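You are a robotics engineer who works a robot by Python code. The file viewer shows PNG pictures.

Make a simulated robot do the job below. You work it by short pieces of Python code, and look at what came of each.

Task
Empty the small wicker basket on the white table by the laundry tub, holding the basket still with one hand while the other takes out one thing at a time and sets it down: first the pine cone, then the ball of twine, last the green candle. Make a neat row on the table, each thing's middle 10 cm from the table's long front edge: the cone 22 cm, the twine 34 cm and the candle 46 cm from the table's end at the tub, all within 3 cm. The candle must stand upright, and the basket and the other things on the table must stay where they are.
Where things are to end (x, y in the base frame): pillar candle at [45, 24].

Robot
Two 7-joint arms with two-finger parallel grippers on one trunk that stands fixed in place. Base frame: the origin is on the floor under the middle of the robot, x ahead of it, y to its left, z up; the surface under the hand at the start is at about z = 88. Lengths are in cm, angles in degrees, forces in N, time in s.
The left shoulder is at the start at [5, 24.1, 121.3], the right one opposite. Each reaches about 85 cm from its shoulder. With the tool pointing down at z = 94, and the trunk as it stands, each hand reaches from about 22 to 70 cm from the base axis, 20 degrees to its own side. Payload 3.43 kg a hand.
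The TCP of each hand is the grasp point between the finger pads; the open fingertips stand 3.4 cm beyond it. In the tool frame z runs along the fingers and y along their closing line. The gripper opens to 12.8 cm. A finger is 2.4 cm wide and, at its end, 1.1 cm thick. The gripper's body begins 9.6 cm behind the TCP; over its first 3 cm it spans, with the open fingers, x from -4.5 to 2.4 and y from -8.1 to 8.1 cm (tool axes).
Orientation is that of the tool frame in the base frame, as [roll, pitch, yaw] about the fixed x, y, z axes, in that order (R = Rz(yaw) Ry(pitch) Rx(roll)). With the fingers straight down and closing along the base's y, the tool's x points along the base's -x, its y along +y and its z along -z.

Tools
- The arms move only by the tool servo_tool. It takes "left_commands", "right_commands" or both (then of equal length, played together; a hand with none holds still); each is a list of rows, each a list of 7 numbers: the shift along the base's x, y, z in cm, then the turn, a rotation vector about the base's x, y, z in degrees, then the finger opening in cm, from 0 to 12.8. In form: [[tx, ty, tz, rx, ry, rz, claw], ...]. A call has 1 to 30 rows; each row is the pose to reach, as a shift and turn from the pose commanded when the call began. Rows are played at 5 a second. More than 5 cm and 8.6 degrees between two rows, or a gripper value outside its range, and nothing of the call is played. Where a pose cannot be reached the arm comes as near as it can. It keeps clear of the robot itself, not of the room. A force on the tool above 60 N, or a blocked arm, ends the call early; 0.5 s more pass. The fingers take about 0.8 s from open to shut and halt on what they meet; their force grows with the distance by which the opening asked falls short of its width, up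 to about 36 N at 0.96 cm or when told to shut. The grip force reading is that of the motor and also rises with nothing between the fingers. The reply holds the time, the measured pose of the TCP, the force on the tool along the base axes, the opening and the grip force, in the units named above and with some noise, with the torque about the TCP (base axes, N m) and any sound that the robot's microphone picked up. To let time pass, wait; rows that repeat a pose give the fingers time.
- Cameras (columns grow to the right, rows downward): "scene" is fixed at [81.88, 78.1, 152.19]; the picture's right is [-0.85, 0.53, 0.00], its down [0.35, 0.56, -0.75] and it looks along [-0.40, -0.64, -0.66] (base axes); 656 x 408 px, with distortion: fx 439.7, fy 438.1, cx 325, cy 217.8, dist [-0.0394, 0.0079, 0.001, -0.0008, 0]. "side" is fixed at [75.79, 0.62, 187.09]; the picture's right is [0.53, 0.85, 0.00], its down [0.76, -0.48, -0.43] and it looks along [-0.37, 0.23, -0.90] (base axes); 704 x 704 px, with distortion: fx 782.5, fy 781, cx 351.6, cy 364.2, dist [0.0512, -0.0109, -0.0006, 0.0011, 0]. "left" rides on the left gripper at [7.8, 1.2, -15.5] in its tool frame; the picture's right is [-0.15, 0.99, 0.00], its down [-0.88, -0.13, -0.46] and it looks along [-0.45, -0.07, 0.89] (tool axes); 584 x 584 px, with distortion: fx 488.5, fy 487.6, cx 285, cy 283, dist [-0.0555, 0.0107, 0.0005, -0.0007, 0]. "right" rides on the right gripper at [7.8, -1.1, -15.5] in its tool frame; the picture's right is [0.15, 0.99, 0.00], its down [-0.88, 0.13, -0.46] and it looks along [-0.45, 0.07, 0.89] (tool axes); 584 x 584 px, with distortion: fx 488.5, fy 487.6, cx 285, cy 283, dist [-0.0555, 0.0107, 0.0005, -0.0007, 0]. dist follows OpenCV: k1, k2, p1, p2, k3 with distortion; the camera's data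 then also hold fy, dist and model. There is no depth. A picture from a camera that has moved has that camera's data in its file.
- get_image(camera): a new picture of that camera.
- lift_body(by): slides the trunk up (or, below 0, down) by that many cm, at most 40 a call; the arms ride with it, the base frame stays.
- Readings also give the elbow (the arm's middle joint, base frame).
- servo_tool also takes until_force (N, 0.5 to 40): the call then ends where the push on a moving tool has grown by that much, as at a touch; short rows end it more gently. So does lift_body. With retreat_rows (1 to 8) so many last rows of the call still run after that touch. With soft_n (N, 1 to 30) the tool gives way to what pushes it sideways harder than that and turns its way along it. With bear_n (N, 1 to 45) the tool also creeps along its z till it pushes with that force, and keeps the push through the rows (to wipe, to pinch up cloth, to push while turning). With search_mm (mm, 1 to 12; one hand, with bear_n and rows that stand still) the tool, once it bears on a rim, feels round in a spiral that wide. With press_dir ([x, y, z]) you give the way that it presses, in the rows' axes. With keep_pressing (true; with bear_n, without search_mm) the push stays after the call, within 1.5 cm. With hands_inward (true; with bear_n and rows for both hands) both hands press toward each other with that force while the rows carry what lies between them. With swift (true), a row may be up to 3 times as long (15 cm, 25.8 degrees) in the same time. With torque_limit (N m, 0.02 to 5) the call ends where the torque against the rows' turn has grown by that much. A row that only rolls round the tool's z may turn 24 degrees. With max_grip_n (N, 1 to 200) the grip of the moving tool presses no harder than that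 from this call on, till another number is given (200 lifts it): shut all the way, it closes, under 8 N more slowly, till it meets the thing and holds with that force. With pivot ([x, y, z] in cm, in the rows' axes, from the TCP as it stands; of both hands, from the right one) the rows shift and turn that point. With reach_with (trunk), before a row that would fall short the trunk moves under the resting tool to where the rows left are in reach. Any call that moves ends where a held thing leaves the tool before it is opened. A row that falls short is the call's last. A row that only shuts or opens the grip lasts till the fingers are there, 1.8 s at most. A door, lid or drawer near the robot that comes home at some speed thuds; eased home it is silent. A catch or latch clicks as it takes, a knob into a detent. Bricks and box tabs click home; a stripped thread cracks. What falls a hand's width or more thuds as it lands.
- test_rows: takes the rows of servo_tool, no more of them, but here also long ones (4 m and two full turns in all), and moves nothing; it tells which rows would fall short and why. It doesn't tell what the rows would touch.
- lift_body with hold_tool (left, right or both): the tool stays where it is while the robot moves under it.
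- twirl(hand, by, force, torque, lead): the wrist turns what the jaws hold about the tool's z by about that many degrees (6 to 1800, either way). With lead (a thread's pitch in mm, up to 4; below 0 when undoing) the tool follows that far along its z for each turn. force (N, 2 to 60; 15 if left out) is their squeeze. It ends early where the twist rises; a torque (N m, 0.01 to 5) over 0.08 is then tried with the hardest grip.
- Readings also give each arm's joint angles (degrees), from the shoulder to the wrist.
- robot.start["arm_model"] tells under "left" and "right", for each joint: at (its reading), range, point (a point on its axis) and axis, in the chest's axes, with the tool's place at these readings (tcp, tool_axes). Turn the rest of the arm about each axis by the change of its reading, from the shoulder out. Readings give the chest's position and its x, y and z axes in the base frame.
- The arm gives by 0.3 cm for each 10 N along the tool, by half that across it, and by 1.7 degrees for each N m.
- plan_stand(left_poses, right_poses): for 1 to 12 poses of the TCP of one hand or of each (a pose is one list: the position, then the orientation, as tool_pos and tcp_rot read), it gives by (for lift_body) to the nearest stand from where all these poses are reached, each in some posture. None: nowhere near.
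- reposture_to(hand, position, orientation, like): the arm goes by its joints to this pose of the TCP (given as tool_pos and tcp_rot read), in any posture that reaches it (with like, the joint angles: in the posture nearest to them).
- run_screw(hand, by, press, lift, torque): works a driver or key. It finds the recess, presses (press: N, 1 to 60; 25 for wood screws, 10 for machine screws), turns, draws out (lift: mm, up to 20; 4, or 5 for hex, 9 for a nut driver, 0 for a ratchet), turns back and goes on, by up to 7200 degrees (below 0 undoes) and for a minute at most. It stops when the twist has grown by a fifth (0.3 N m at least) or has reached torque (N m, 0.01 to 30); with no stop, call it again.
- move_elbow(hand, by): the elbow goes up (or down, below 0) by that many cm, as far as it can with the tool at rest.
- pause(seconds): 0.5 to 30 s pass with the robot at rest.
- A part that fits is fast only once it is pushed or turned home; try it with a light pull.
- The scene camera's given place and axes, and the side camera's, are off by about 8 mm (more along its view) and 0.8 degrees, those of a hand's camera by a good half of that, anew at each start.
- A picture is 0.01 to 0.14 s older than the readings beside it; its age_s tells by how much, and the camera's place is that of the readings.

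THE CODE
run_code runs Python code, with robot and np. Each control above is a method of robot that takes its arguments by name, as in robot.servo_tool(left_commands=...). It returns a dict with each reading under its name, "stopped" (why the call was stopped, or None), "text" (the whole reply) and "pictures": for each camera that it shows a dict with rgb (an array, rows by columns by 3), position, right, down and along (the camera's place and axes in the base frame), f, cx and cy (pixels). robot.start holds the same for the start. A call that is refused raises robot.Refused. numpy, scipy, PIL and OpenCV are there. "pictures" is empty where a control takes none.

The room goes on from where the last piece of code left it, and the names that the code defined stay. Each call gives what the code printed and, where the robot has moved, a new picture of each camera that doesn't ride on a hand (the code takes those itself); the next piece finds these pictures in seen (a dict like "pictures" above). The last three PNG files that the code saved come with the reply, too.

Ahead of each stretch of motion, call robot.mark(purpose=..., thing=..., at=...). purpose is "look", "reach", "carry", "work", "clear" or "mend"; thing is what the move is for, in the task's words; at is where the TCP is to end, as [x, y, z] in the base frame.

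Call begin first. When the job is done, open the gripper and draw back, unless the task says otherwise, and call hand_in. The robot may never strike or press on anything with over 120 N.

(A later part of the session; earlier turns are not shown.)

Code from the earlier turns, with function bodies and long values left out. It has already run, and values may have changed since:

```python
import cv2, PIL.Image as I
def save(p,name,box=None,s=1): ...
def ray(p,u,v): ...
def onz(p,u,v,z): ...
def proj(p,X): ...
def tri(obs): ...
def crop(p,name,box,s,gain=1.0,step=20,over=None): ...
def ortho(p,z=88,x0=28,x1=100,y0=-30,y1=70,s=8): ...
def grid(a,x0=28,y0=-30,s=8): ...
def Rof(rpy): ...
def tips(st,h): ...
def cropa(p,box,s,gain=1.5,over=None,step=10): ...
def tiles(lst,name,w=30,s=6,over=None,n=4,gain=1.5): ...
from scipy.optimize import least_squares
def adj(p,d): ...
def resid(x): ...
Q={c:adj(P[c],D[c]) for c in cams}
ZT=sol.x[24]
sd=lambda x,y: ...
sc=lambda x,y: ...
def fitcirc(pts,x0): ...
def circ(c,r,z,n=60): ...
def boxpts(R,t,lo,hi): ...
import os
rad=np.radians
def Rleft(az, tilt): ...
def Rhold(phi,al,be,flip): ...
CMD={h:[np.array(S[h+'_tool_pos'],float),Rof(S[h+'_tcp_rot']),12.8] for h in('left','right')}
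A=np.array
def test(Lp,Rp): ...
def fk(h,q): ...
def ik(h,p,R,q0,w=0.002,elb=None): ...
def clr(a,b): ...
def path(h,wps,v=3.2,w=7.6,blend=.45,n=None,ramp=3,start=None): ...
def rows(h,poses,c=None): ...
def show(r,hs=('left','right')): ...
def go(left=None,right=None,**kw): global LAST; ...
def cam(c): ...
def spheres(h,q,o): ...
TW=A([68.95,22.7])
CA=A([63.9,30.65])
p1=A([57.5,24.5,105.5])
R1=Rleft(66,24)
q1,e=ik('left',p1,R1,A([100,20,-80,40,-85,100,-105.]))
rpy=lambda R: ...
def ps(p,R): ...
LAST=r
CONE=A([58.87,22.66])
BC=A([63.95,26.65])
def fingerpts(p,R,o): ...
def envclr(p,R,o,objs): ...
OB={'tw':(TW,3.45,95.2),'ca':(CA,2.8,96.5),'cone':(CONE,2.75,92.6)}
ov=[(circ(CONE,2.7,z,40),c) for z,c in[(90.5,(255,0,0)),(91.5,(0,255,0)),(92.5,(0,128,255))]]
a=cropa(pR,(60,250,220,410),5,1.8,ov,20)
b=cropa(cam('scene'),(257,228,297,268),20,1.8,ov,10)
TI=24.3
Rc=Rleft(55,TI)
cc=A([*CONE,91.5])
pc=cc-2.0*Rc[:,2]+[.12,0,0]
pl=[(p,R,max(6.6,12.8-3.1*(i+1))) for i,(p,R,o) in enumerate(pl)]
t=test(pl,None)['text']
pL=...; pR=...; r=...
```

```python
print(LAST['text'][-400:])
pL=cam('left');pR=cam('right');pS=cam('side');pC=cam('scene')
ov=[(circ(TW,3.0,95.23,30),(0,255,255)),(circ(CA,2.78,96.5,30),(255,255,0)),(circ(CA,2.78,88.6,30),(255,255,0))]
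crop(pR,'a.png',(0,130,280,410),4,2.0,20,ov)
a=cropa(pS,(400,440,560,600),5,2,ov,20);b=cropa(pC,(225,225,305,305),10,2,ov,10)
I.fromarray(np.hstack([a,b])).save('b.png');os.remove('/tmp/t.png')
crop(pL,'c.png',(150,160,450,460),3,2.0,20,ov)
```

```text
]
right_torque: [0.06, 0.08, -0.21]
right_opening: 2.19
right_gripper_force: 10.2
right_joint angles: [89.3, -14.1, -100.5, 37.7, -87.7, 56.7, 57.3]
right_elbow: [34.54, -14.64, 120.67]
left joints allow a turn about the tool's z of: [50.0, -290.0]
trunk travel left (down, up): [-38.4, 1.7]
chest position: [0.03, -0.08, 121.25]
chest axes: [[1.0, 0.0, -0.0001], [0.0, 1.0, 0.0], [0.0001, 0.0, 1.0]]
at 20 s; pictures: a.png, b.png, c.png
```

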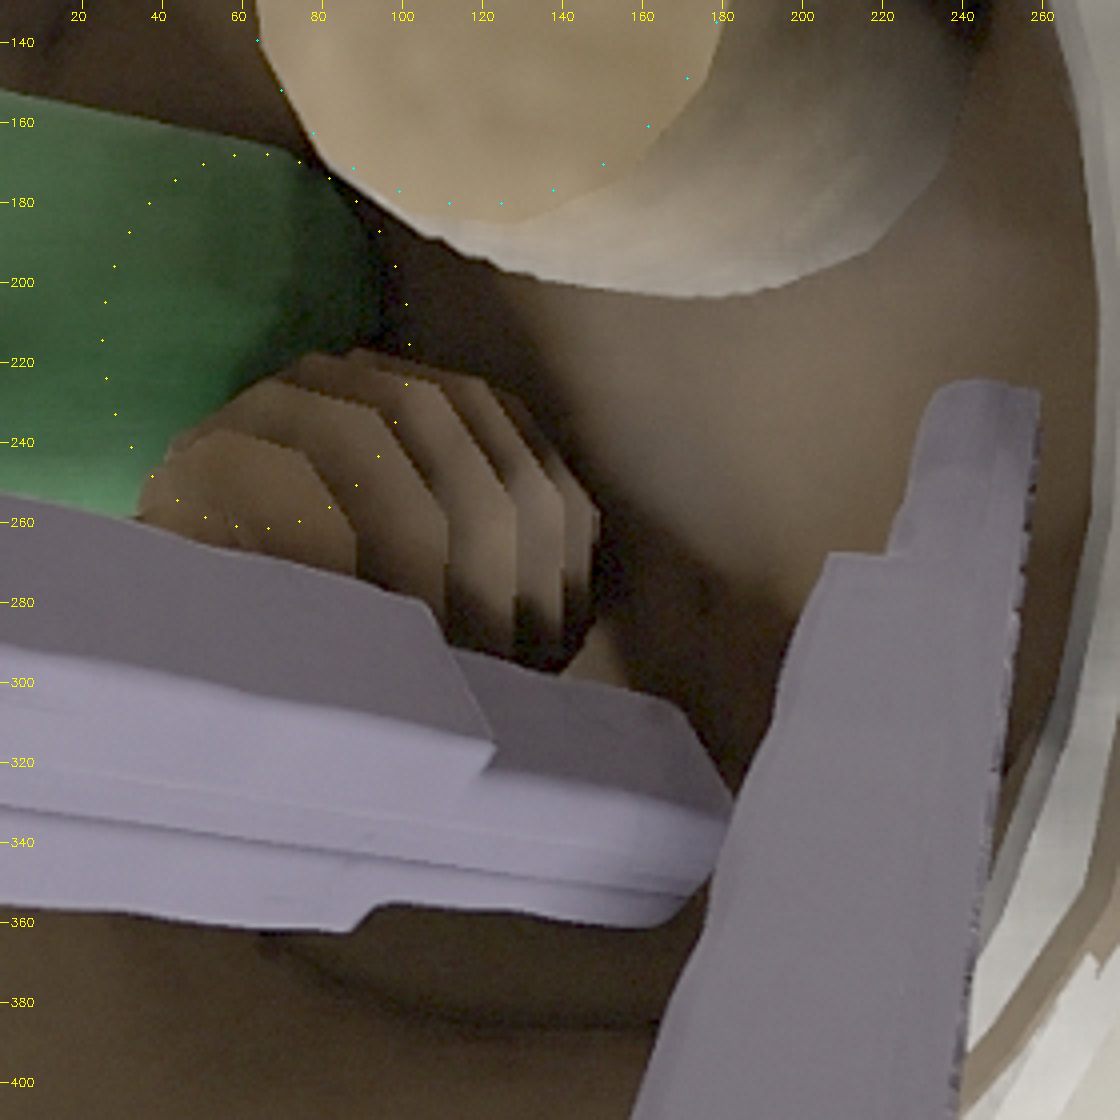

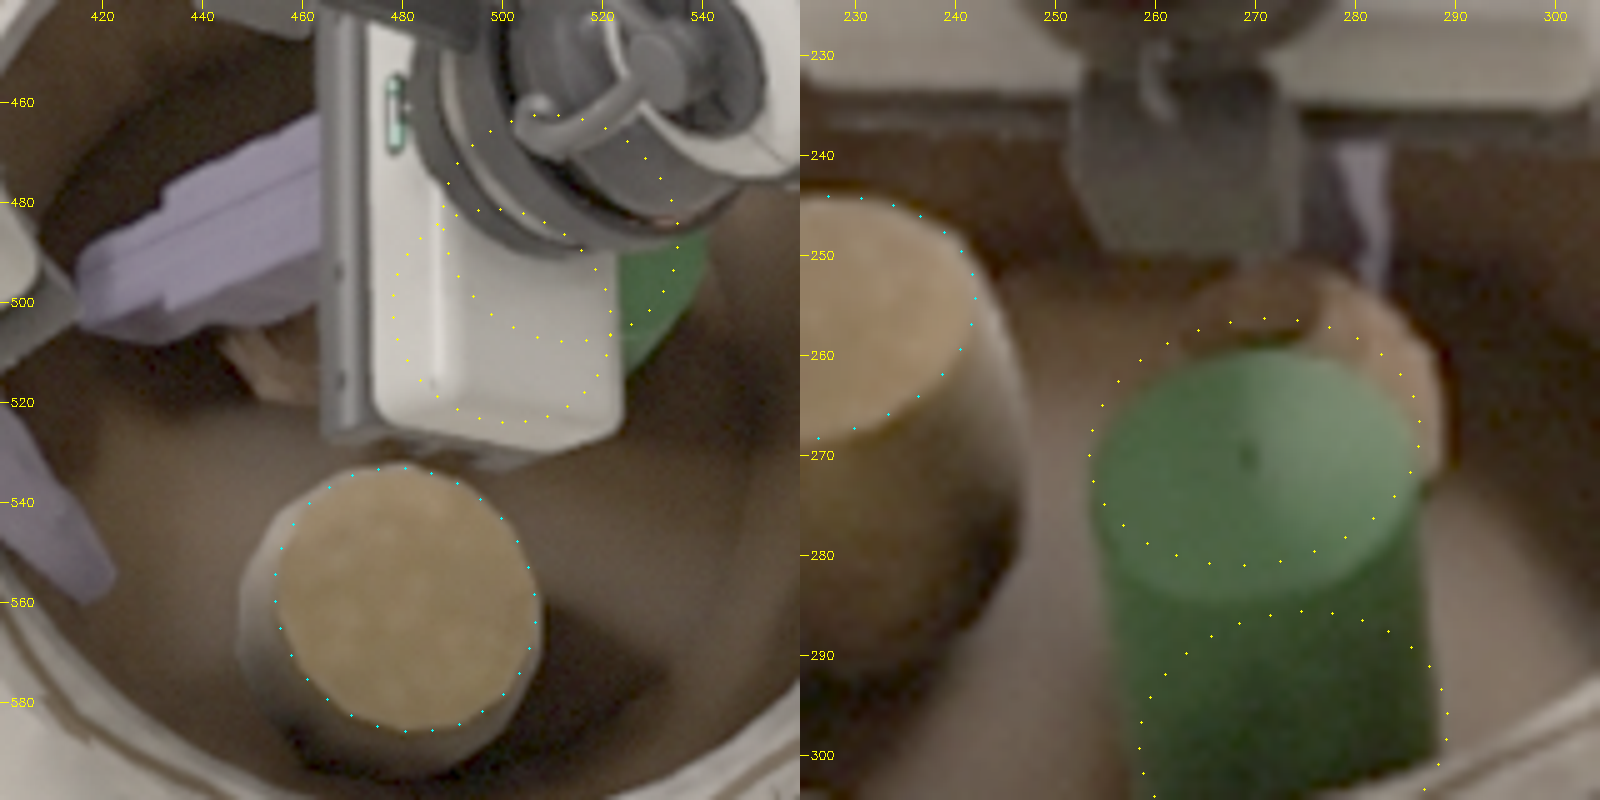

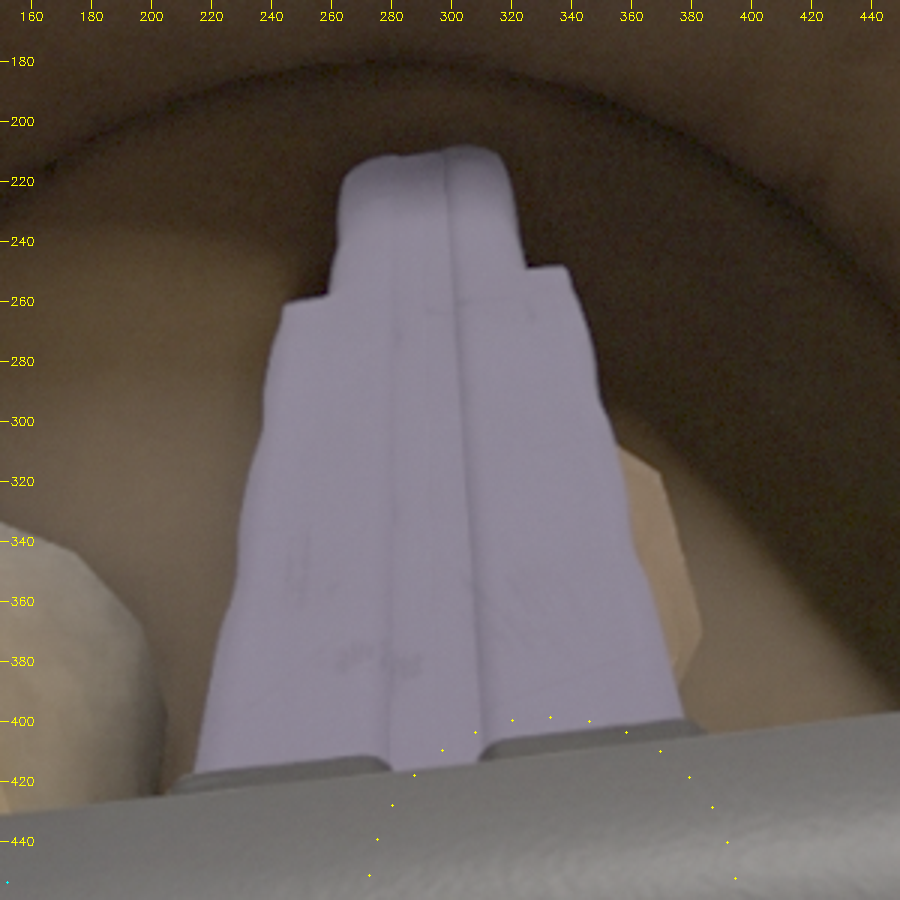

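```python
old={2:[(105,304),(130,304),(147.5,320.5),(153,347),(143.5,370),(122,378),(88,346),(90,321)],3:[(114,289.5),(143,289.5),(168,312),(175.5,346),(163,375),(134,386)],4:[(122,280),(155,280),(183,305)],5:[(164,277),(193,302)]}
new={2:[(55,237),(75,243),(88,262),(38,247)],3:[(68,224),(93,231),(111,259),(43,239)],4:[(80,218),(109,225),(127.5,257)],5:[(88,217),(120,224),(139.5,256)]}
TIER={}
for k,v in old.items():
    s=least_squares(lambda x:[np.linalg.norm(onz(pR,*a,x[0])[:2]-CONE)-x[1] for a in v],[92,2.5]);TIER[k]=s.x;print(k,s.x,np.abs(s.fun).max().round(2))
for k,v in new.items():
    s=least_squares(lambda x:[np.linalg.norm(onz(pR,*a,TIER[k][0])[:2]-x)-TIER[k][1] for a in v],[61,27]);print('new',k,s.x,np.abs(s.fun).max().round(2))
print('candle',onz(pC,269.3,271.7,96.5),onz(Q['scene'],269.8,269,96.5))
```

```text
2 [93.66  1.79] 0.08
3 [92.81  2.43] 0.11
4 [91.84  2.75] 0.01
5 [90.81  2.79] 0.0
new 2 [61.32 26.27] 0.01
new 3 [61.32 26.23] 0.03
new 4 [61.38 26.3 ] 0.06
new 5 [61.44 26.35] 0.03
candle [64.34 31.26 96.5 ] [64.   30.76 96.5 ]
at 20 s; pictures: none, as the robot has not moved
```

```python
CONE=A([61.38,26.3]);CA=A([64.25,31.17])
R2=Rleft(66,17.5);p2=A([*CONE,91.2])-1.45*R2[:,2]
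robot.mark(purpose='mend',thing='pine cone',at=p2.tolist())
r=go(left=[(pc,Rc,6.3)])
pL=cam('left');pR=cam('right')
ov=[(circ(TW,3.0,95.23,40),(0,255,255)),(circ(TW,3.45,91.9,40),(0,255,0)),(circ(CA,2.78,96.5,40),(255,255,0)),(A([[*CONE,94.7]]),(0,0,255)),(circ(CONE,2.75,91.84,40),(255,0,0))]
crop(pL,'a.png',(0,100,584,480),2,1.8,50,ov);crop(pR,'b.png',(0,20,330,420),3,1.8,50,ov)
```

```text
t 20.8 stopped None {} chest [0.04, -0.08, 121.25]
  left tool_pos=[59.46, 23.3, 93.18] tcp_rot=[179.9, -24.4, -124.9] ft_force=[-0.6, 0.3, -0.4] torque=[-0.01, -0.01, 0.01] opening=6.33 gripper_force=0.2 joint angles=[82.1, 15.3, -79.1, 17.7, -80.1, 98.7, -122.1] elbow=[35.19, 30.48, 117.77]
  right tool_pos=[62.8, 14.41, 96.26] tcp_rot=[-160.2, -18.6, -7.2] ft_force=[1.3, 0.1, -0.8] torque=[0.0, 0.08, -0.21] opening=2.19 gripper_force=9.7 joint angles=[89.3, -14.1, -100.5, 37.7, -87.7, 56.7, 57.3] elbow=[34.54, -14.64, 120.67]
at 21 s; pictures: scene, side, a.png, b.png
```

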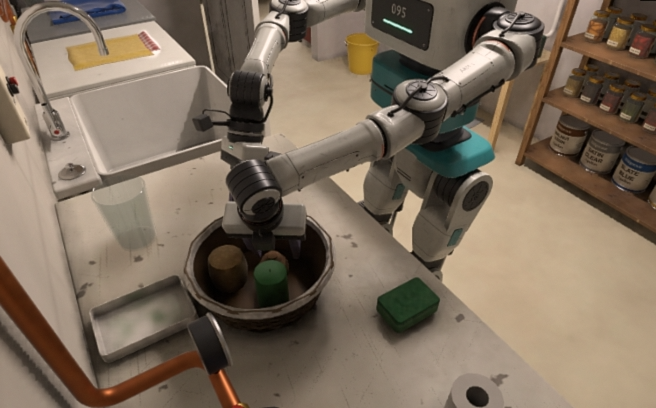

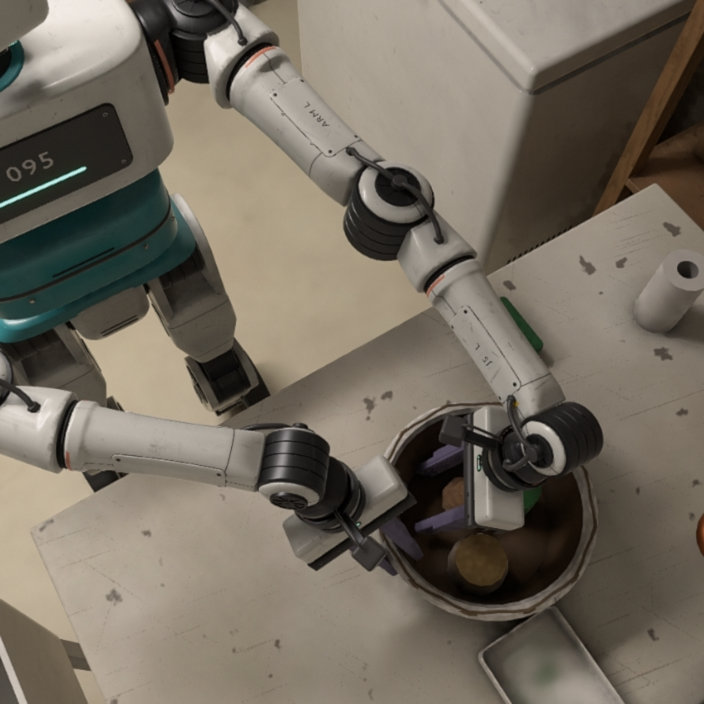

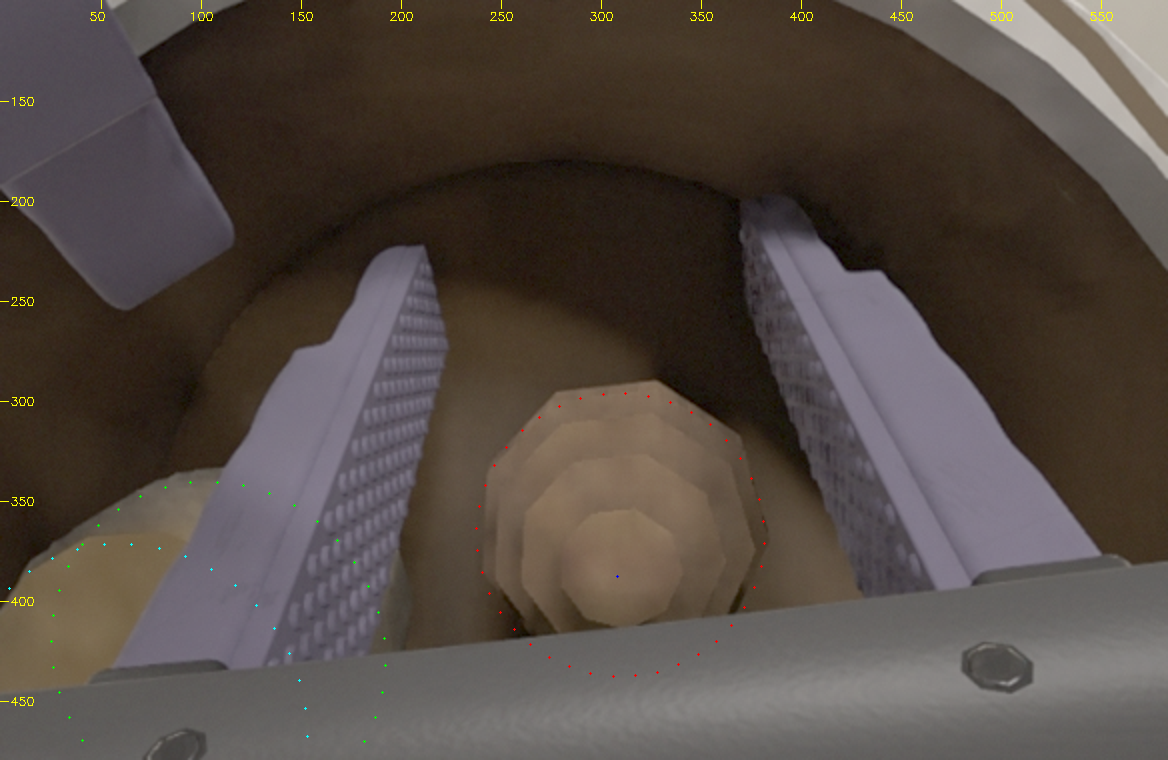

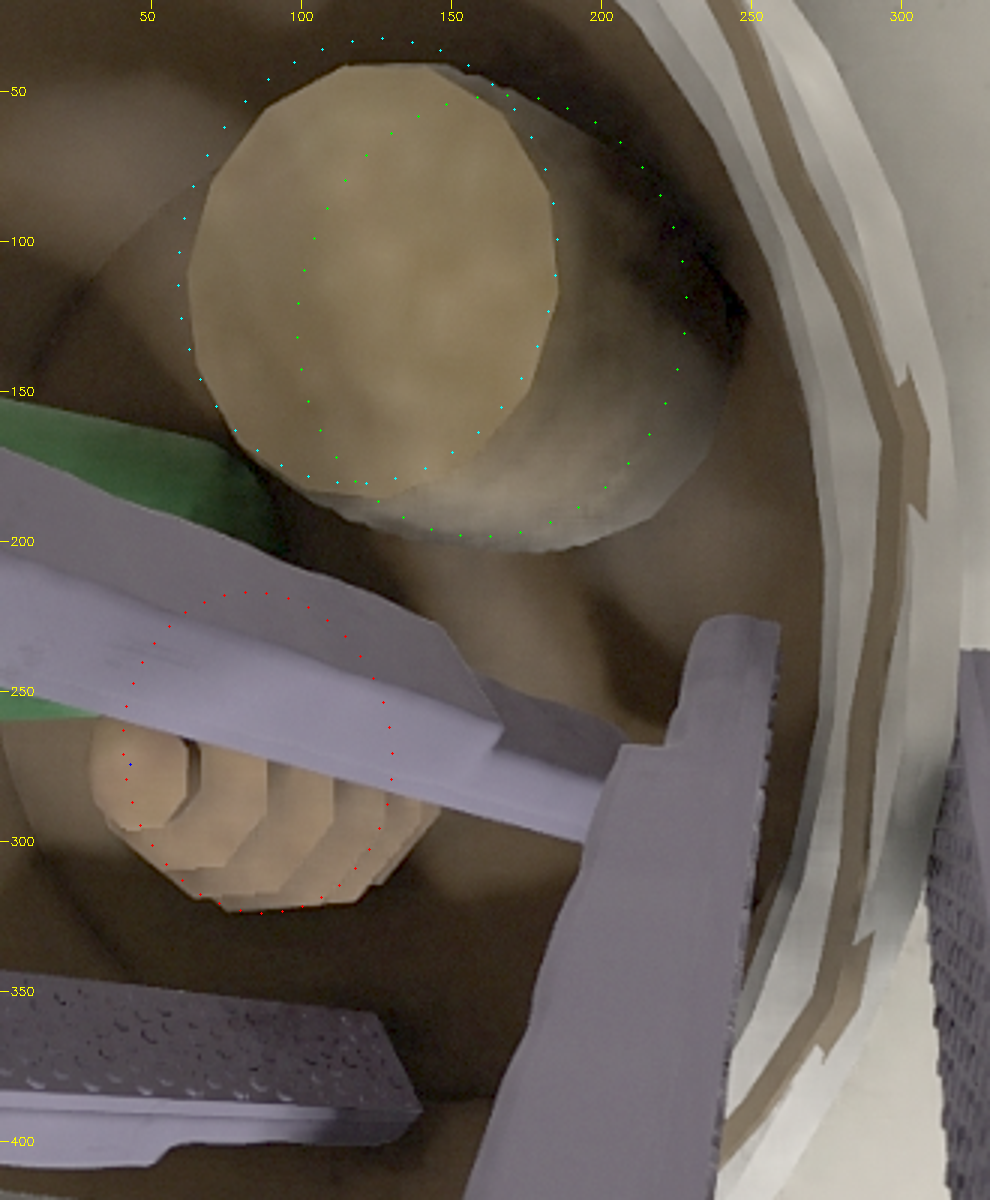

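```python
vs=[(556,393),(657,380),(740,434),(757,545),(487,472),(485,578)]
V=A([onz(pL,u/2-.5,100+v/2-.5,91.84)[:2] for u,v in vs])
s=least_squares(lambda x:np.linalg.norm(V-x[:2],axis=1)-x[2],[61,26,2.7]);print('cone',s.x);CONE=s.x[:2]
print('twine edge',[onz(pL,u/2-.5,100+v/2-.5,91.6)[:2] for u,v in[(411,600),(404,645),(215,467),(130,490)]])
E=A([onz(pL,u/2-.5,100+v/2-.5,95.23)[:2] for u,v in[(130,534),(185,538),(70,545),(20,585)]]);print(least_squares(lambda x:np.linalg.norm(E-x,axis=1)-2.97,[69,22]).x)
E=A([onz(pR,u/3-.5,20+v/3-.5,95.23)[:2] for u,v in[(345,66),(437,64),(503,113),(549,195),(557,292),(530,385),(470,455),(385,497),(300,490),(238,445),(199,368),(189,275),(212,183),(268,107)]]);print(least_squares(lambda x:np.linalg.norm(E-x[:2],axis=1)-x[2],[69,22,3]).x)
for ti in(15,17,19):
    R=Rleft(64,ti);p=A([*CONE,91.3])-1.6*R[:,2]
    for azp in(125,140):
        Rpl=Rleft(azp,ti);pp=A([45,.5,90.7])-1.6*Rpl[:,2]
        print(ti,azp,ik('left',p,R,q1)[0][3].round(),test([(p,R,6.3),(p,R,5),(p+[-.5,0,11],R,5),(A([48,22,104.]),Rleft(100,ti),5),(A([42.5,12,96.]),Rpl,5),(pp+[-1.5,2,1.8],Rpl,5),(pp+[0,0,1],Rpl,5),(pp,Rpl,5),(pp,Rpl,7.5),(pp+[-4,4,2],Rpl,7.5)],None)['text'][:150])
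```

```text
cone [61.18 26.05  2.75]
twine edge [array([65.34, 24.54]), array([66.07, 25.11]), array([66.47, 19.96]), array([68.12, 19.1 ])]
[68.57 22.74]
[68.71 22.58  2.95]
15 125 31.0 every row is in reach
15 140 31.0 every row is in reach
17 125 27.0 every row is in reach
17 140 27.0 every row is in reach
19 125 20.0 every row is in reach
19 140 20.0 every row is in reach
at 21 s; pictures: scene, side
```

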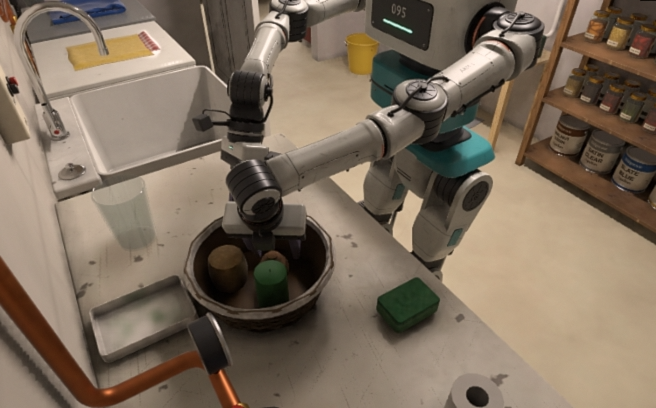

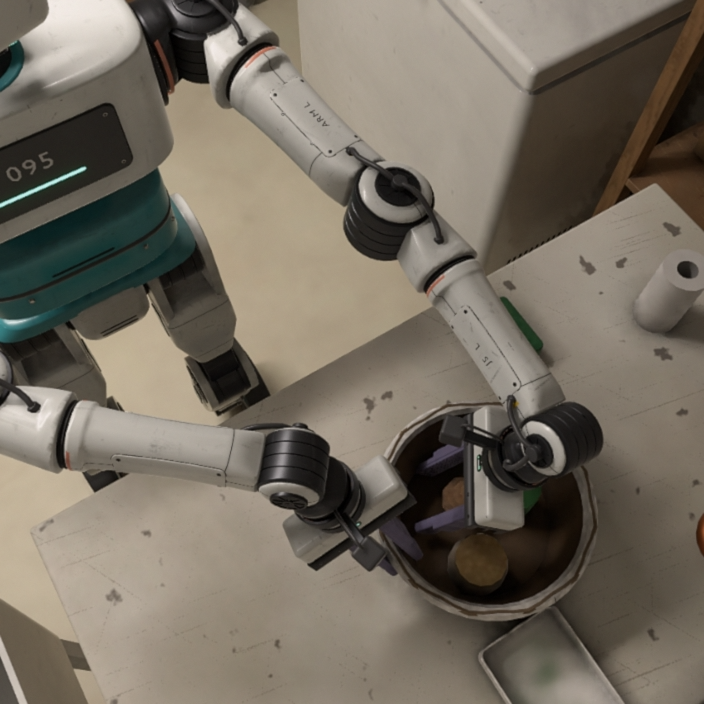

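```python
CONE=A([61.22,26.1]);TW=A([68.62,22.7])
TI=17;R2=Rleft(61,TI);lat=A([np.cos(rad(151)),np.sin(rad(151)),0])
p2=A([*CONE,91.3])-1.5*R2[:,2]+.5*lat+.15*A([np.cos(rad(61)),np.sin(rad(61)),0])
pm=pc*.62+p2*.38+.45*lat
pl=path('left',[(pm,Rleft(57.5,20.5),6.3),(p2,R2,6.3)],n=9,ramp=2)
OB={'tw':(TW,3.6,93.5),'ca':(CA,2.8,96.5),'cone':(CONE,2.65,92.3)}
for p,R,o in pl: print(p,envclr(p,R,o,OB))
t=test(pl,None)['text'];print(t)
if 'every row' in t:
    robot.mark(purpose='mend',thing='pine cone',at=p2.tolist())
    r=go(left=pl,until_force=6)
    pL=cam('left');pR=cam('right')
    ov=[(circ(TW,3.0,95.23,40),(0,255,255)),(circ(CA,2.78,96.5,40),(255,255,0)),(A([[*CONE,94.7]]),(0,0,255)),(circ(CONE,2.75,91.84,40),(255,0,0))]
    crop(pL,'a.png',(0,100,584,480),2,1.8,50,ov);crop(pR,'b.png',(0,20,330,420),3,1.8,50,ov)
```

```text
[59.48 23.46 93.31] {'wall': 0.53, 'tw': 1.16, 'ca': 3.76, 'cone': 1.16}
[59.53 23.83 93.25] {'wall': 0.66, 'tw': 1.04, 'ca': 3.65, 'cone': 0.93}
[59.6  24.32 93.18] {'wall': 0.81, 'tw': 0.9, 'ca': 3.42, 'cone': 0.47}
[59.77 24.84 93.1 ] {'wall': 1.03, 'tw': 0.73, 'ca': 2.92, 'cone': 0.09}
[60.04 25.37 93.01] {'wall': 1.33, 'tw': 0.52, 'ca': 2.4, 'cone': -0.1}
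[60.37 25.88 92.92] {'wall': 1.65, 'tw': 0.35, 'ca': 1.91, 'cone': -0.11}
[60.72 26.37 92.83] {'wall': 1.96, 'tw': 0.28, 'ca': 1.43, 'cone': -0.07}
[60.98 26.73 92.76] {'wall': 2.18, 'tw': 0.27, 'ca': 1.09, 'cone': -0.02}
[61.07 26.86 92.73] {'wall': 2.24, 'tw': 0.26, 'ca': 0.98, 'cone': 0.0}
every row is in reach
t 23.2 stopped None {} chest [0.03, -0.07, 121.25]
  left tool_pos=[61.06, 26.88, 92.68] tcp_rot=[180.0, -16.8, -118.9] ft_force=[-0.3, -0.3, -0.5] torque=[0.02, -0.02, 0.03] opening=6.33 gripper_force=0.2 joint angles=[82.2, 21.0, -81.0, 26.0, -83.4, 93.3, -114.3] elbow=[34.35, 33.56, 117.75]
  right tool_pos=[62.8, 14.41, 96.26] tcp_rot=[-160.1, -18.5, -7.3] ft_force=[1.3, 0.2, 1.0] torque=[-0.03, 0.01, -0.28] opening=2.17 gripper_force=10.1 joint angles=[89.3, -14.1, -100.5, 37.6, -87.7, 56.7, 57.3] elbow=[34.54, -14.64, 120.67]
at 23 s; pictures: scene, side, a.png, b.png
```

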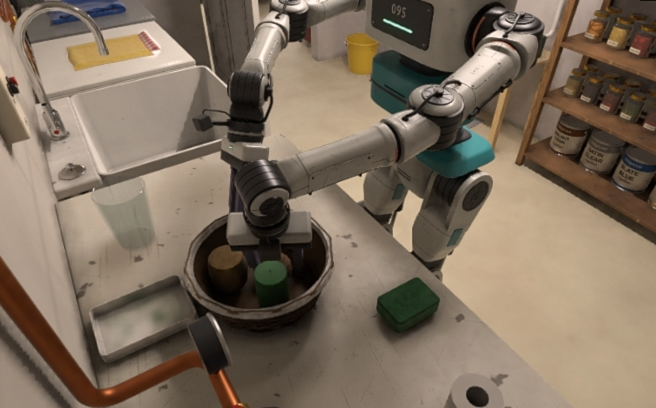

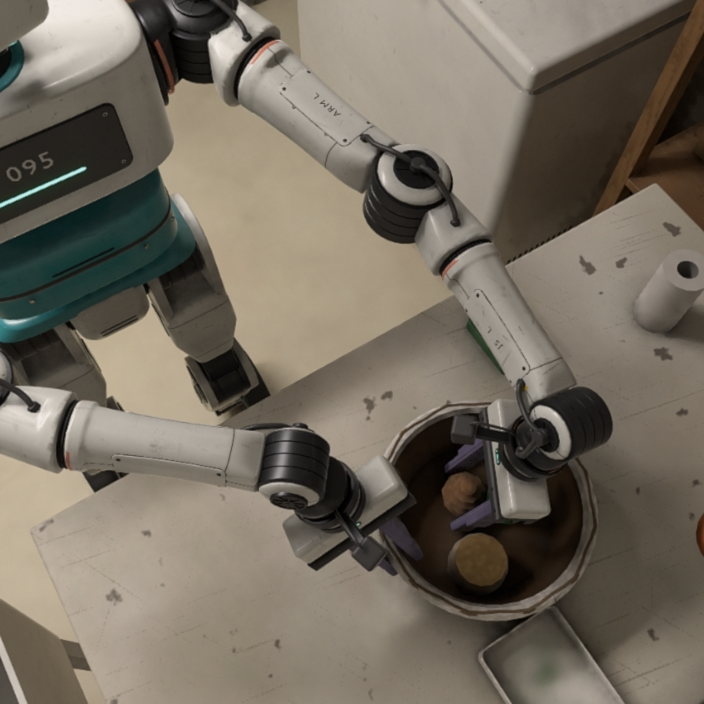

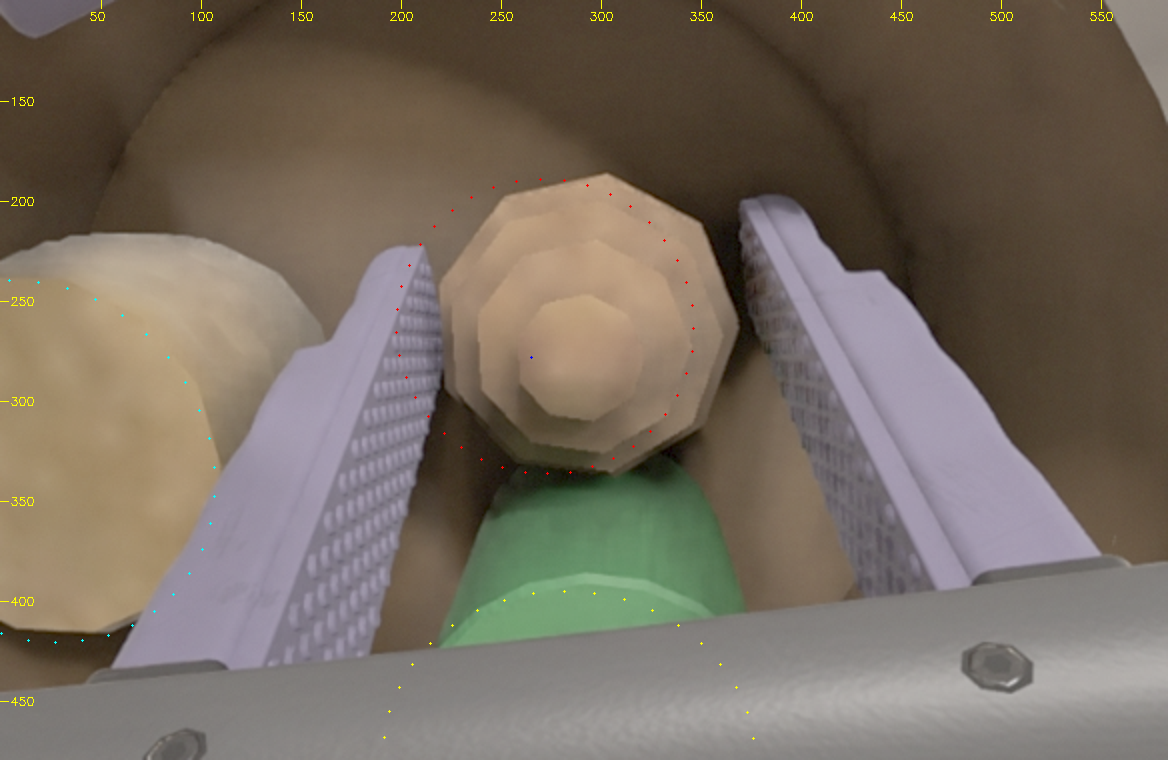

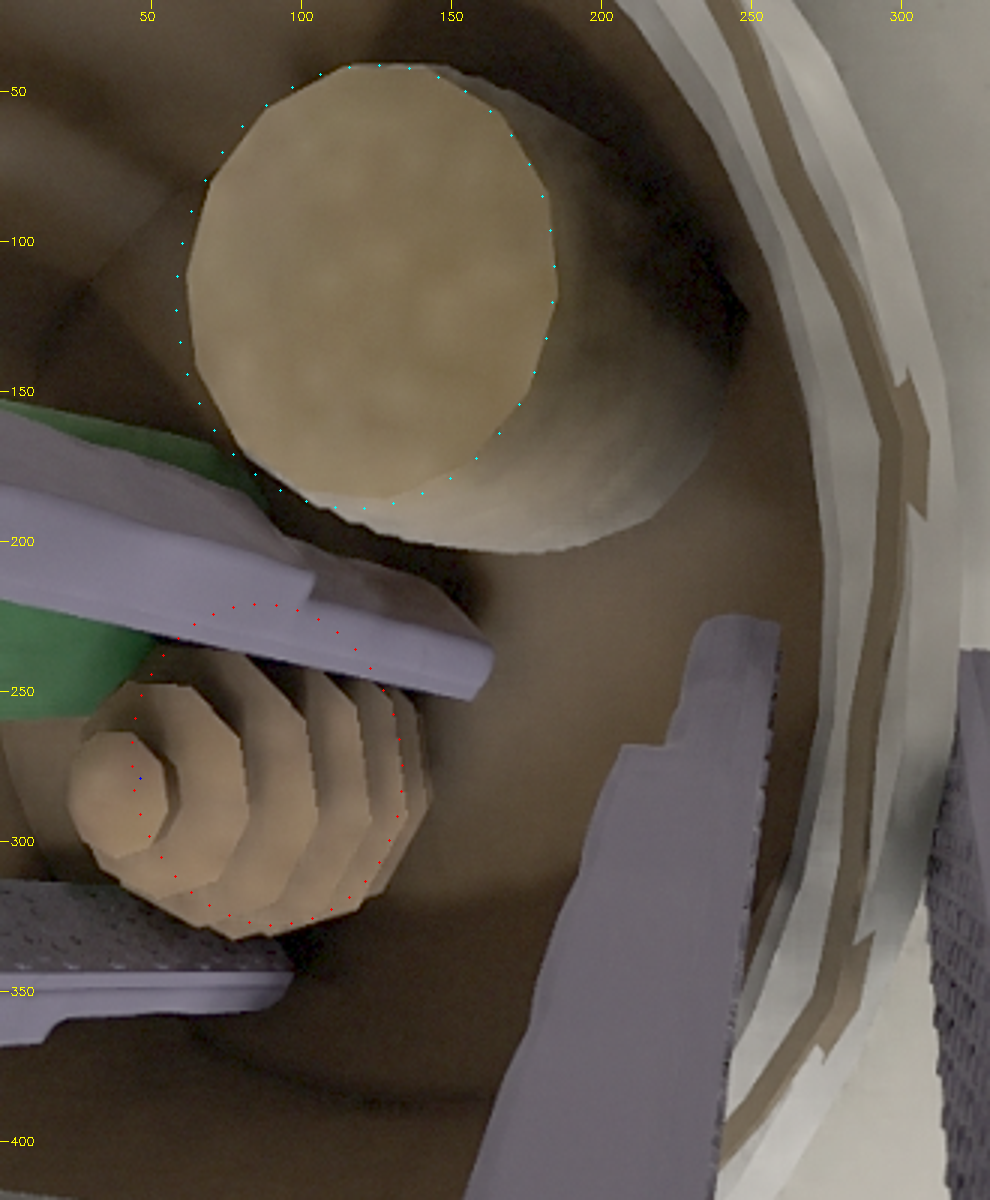

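```python
robot.mark(purpose='mend',thing='pine cone',at=p2.tolist())
r=go(left=[(p2,R2,4.6)],max_grip_n=14)
pL=cam('left');pR=cam('right')
crop(pL,'a.png',(0,100,584,480),2,1.8,50,ov);crop(pR,'b.png',(0,120,330,420),3,1.8,50,ov)
```

```text
t 24.2 stopped None {} chest [0.04, -0.08, 121.25]
  left tool_pos=[61.07, 26.91, 92.65] tcp_rot=[180.0, -16.8, -118.9] ft_force=[0.2, -0.3, 0.4] torque=[-0.02, 0.01, -0.03] opening=5.62 gripper_force=12.3 joint angles=[82.2, 20.9, -81.0, 25.8, -83.4, 93.3, -114.4] elbow=[34.5, 33.5, 117.61]
  right tool_pos=[62.8, 14.41, 96.26] tcp_rot=[-160.1, -18.5, -7.3] ft_force=[0.5, 0.2, 0.0] torque=[0.03, 0.09, -0.21] opening=2.17 gripper_force=10.0 joint angles=[89.3, -14.1, -100.5, 37.7, -87.7, 56.7, 57.3] elbow=[34.54, -14.64, 120.67]
at 24 s; pictures: scene, side, a.png, b.png
```

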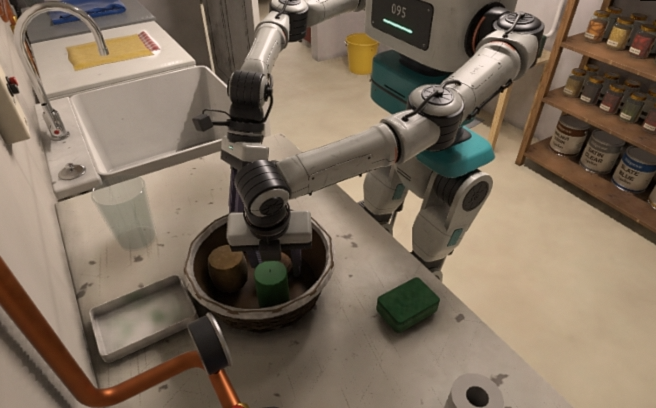

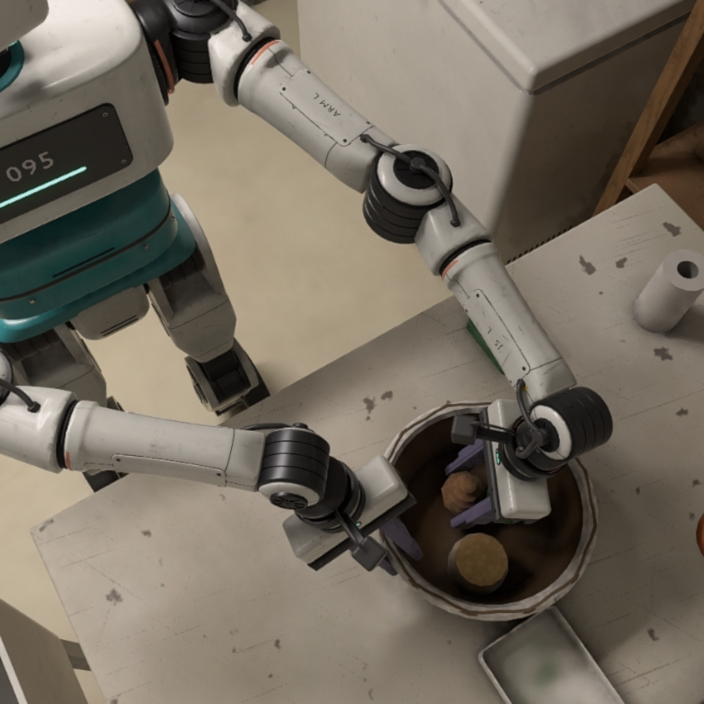

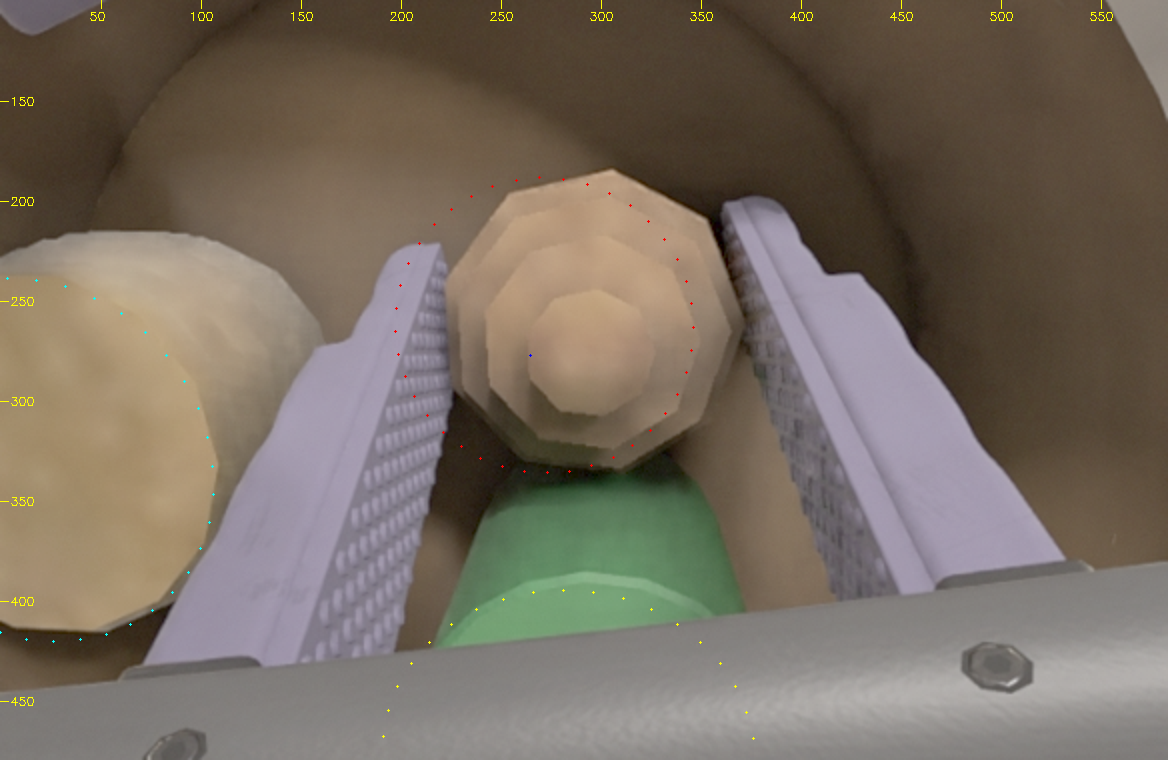

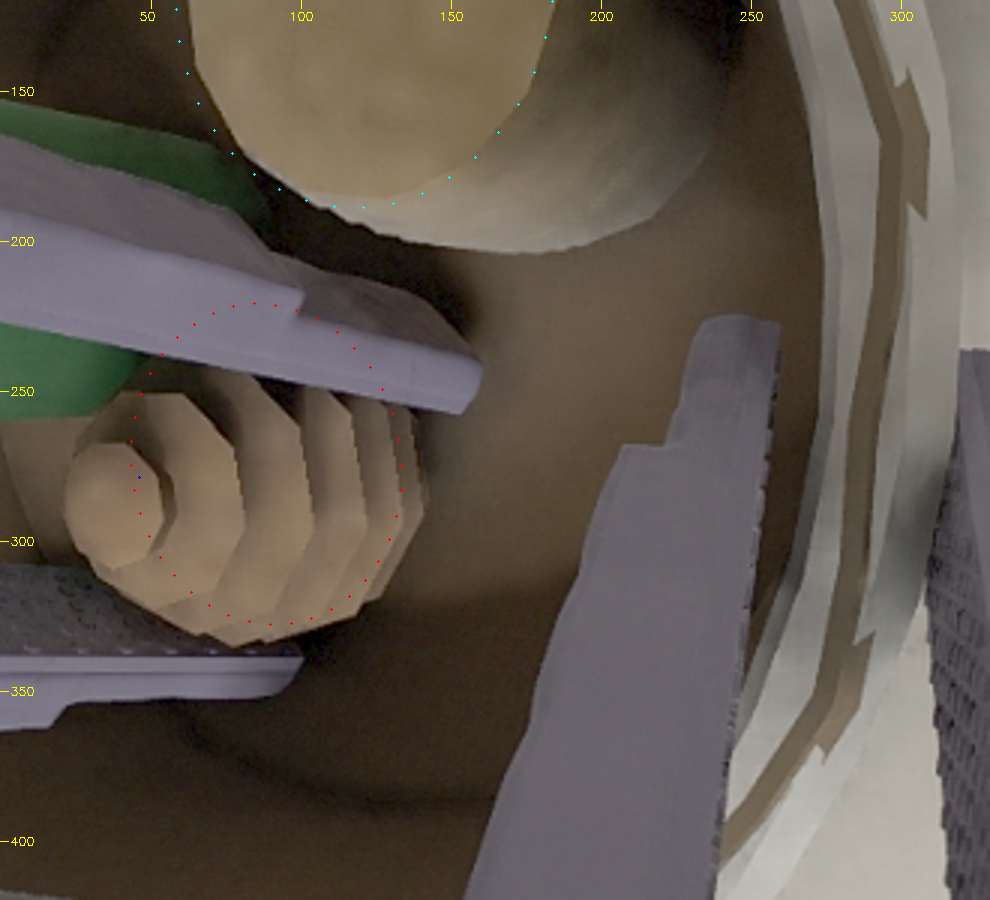

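```python
top=onz(pL,592/2-.5,100+351/2-.5,94.7);print(top)
tcp=A(LAST['left_tool_pos']);offC=R2.T@(A([top[0],top[1],88.5])-tcp);print(offC)
Rpl=Rleft(132,TI);TC=A([45.1,.5,ZT]);pp=TC-Rpl@offC;print(pp)
g=4.6
pl=path('left',[(p2+[-1.4,-1.0,11.8],Rleft(68,TI),g),(A([45.5,22,104.8]),Rleft(108,TI),g),(A([42.3,9,95.0]),Rpl,g),(pp+[-.3,.5,1.7],Rpl,g),(pp+[0,0,.8],Rpl,g)],v=2.3,blend=[(.33,.4),(.3,.45),(.45,.45),(.3,.9)])
sr=spheres('right',A(LAST['right_joint angles']),2.2);q=A(LAST['left_joint angles'])
def objclr(p,R,off,rr):
    b=p+R@off;r=np.linalg.norm(b[:2]-BC);d=max(11.3-r-rr,r-rr-13.3);h=b[2]-96.9
    return round(float(np.hypot(d,h) if d>0 and h>0 else max(d,h)),1)
for p,R,o in pl:
    q,e=ik('left',p,R,q);print(p,objclr(p,R,offC,2.8),envclr(p,R,5.6,{'tw':OB['tw'],'ca':OB['ca']}),clr(spheres('left',q,5.6),sr))
t=test(pl+[(pp,Rpl,g)],None)['text'];print(len(pl),t)
```

```text
[60.42 26.61 94.7 ]
[-0.66  0.43  4.14]
[45.03  1.22 92.08]
[61.02 26.83 93.1 ] 4.9 {'wall': 2.61, 'tw': 0.65, 'ca': 0.87} (np.float64(5.0), 'cam', 'body')
[60.89 26.73 94.2 ] 4.8 {'wall': 2.78, 'tw': 0.9, 'ca': 1.19} (np.float64(5.3), 'cam', 'body')
[60.68 26.58 96.02] 4.6 {'wall': 3.06, 'tw': 1.34, 'ca': 1.78} (np.float64(5.8), 'finger', 'finger')
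[60.42 26.39 98.22] 4.3 {'wall': 3.4, 'tw': 1.96, 'ca': 2.53} (np.float64(5.9), 'finger', 'finger')
[ 60.16  26.21 100.41] 4.0 {'wall': 3.54, 'tw': 3.83, 'ca': 3.31} (np.float64(6.0), 'finger', 'finger')
[ 59.49  25.92 102.48] 3.6 {'wall': 4.06, 'tw': 5.94, 'ca': 4.41} (np.float64(6.3), 'finger', 'finger')
[ 57.87  25.41 103.87] 3.3 {'wall': 4.15, 'tw': 7.79, 'ca': 5.86} (np.float64(6.0), 'finger', 'body')
[ 55.83  24.82 104.48] 3.4 {'wall': 4.09, 'tw': 9.3, 'ca': 7.19} (np.float64(5.3), 'finger', 'body')
[ 53.7   24.23 104.65] 3.6 {'wall': 4.27, 'tw': 10.73, 'ca': 8.54} (np.float64(5.1), 'finger', 'body')
[ 51.57  23.65 104.69] 3.6 {'wall': 4.73, 'tw': 12.29, 'ca': 10.07} (np.float64(5.5), 'finger', 'body')
[ 49.43  23.06 104.72] 3.7 {'wall': 4.27, 'tw': 14.03, 'ca': 11.69} (np.float64(6.3), 'finger', 'body')
[ 47.5   22.07 104.38] 3.6 {'wall': 4.1, 'tw': 15.53, 'ca': 13.38} (np.float64(7.2), 'finger', 'body')
[ 46.05  20.63 103.55] 4.1 {'wall': 4.02, 'tw': 16.47, 'ca': 14.94} (np.float64(7.8), 'finger', 'body')
[ 45.05  18.98 102.45] 4.9 {'wall': 4.25, 'tw': 17.13, 'ca': 16.35} (np.float64(7.0), 'cam', 'wrist')
[ 44.38  17.27 101.22] 6.0 {'wall': 4.86, 'tw': 17.69, 'ca': 17.55} (np.float64(6.1), 'cam', 'wrist')
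[43.91 15.53 99.93] 7.2 {'wall': 5.79, 'tw': 18.27, 'ca': 18.64} (np.float64(5.3), 'cam', 'wrist')
[43.5  13.79 98.63] 8.5 {'wall': 6.93, 'tw': 18.99, 'ca': 19.87} (np.float64(4.8), 'cam', 'forearm')
[43.16 11.98 97.38] 9.8 {'wall': 7.87, 'tw': 19.86, 'ca': 21.22} (np.float64(3.9), 'cam', 'forearm')
[42.96 10.1  96.22] 11.1 {'wall': 9.05, 'tw': 20.71, 'ca': 22.63} (np.float64(3.2), 'cam', 'forearm')
[42.95  8.13 95.22] 12.3 {'wall': 10.31, 'tw': 21.51, 'ca': 24.02} (np.float64(2.5), 'cam', 'forearm')
[43.29  6.06 94.52] 13.5 {'wall': 11.43, 'tw': 22.24, 'ca': 25.3} (np.float64(1.9), 'cam', 'forearm')
[43.97  3.99 94.16] 14.6 {'wall': 12.4, 'tw': 22.88, 'ca': 26.43} (np.float64(1.3), 'cam', 'forearm')
[44.56  2.29 93.73] 15.6 {'wall': 13.25, 'tw': 23.49, 'ca': 27.39} (np.float64(1.3), 'cam', 'forearm')
[44.92  1.41 93.17] 16.0 {'wall': 13.68, 'tw': 23.81, 'ca': 27.86} (np.float64(1.8), 'cam', 'forearm')
[45.03  1.22 92.88] 16.1 {'wall': 13.75, 'tw': 23.86, 'ca': 27.93} (np.float64(2.0), 'cam', 'forearm')
25 every row is in reach
at 24 s; pictures: scene, side
```

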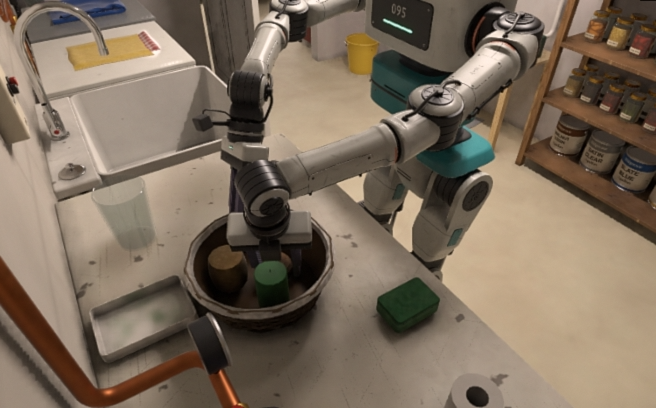

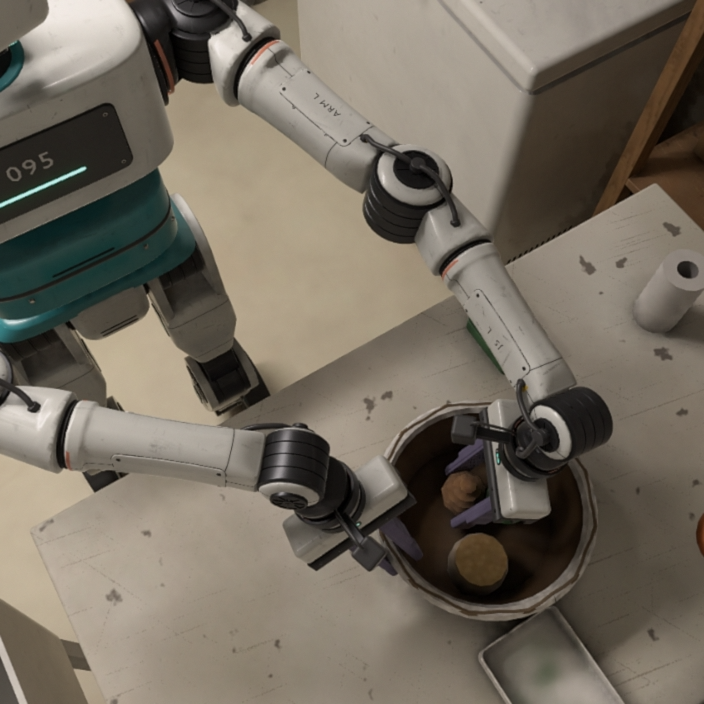

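```python
offC[1]=0.1;pp=TC-Rpl@offC
pl=path('left',[(p2+[-1.4,-1.0,11.5],Rleft(68,TI),g),(A([45.5,22,104.3]),Rleft(108,TI),g),(A([42.3,9.5,94.2]),Rpl,g),(pp+[-.3,.5,1.25],Rpl,g),(pp+[0,0,.7],Rpl,g)],v=2.3,blend=[(.33,.4),(.3,.45),(.45,.45),(.3,.9)])
t=test(pl+[(pp,Rpl,g)],None)['text'];print(len(pl),t,min(objclr(p,R,offC,2.8) for p,R,o in pl))
if 'every row' in t:
    robot.mark(purpose='carry',thing='pine cone',at=pp.tolist())
    r=go(left=pl)
    pL=cam('left');pC=cam('scene')
    ov=[(circ(TC,2.75,ZT+3.34+.7,40),(255,0,0)),(circ(TC,1.5,ZT,20),(0,255,0)),(A([TC+[0,0,6.9]]),(0,0,255))]
    crop(pL,'a.png',(0,0,584,480),2,1.5,50,ov);crop(pC,'b.png',(200,40,360,220),5,1.3,20,ov)
```

```text
25 every row is in reach 3.1
t 29.6 stopped None {} chest [0.11, 0.1, 121.34]
  left tool_pos=[44.76, 0.92, 92.99] tcp_rot=[180.0, -17.0, -48.0] ft_force=[0.6, 0.2, 0.4] torque=[-0.01, 0.01, 0.03] opening=5.62 gripper_force=12.4 joint angles=[78.8, 25.0, -88.2, 105.8, -109.9, 75.8, 33.9] elbow=[33.35, 35.21, 115.69]
  right tool_pos=[62.8, 14.41, 96.26] tcp_rot=[-160.1, -18.5, -7.3] ft_force=[0.6, 0.1, 0.4] torque=[0.05, 0.09, -0.24] opening=2.17 gripper_force=10.0 joint angles=[89.3, -14.2, -100.5, 37.6, -87.7, 56.7, 57.3] elbow=[34.54, -14.64, 120.67]
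at 30 s; pictures: scene, side, a.png, b.png
```

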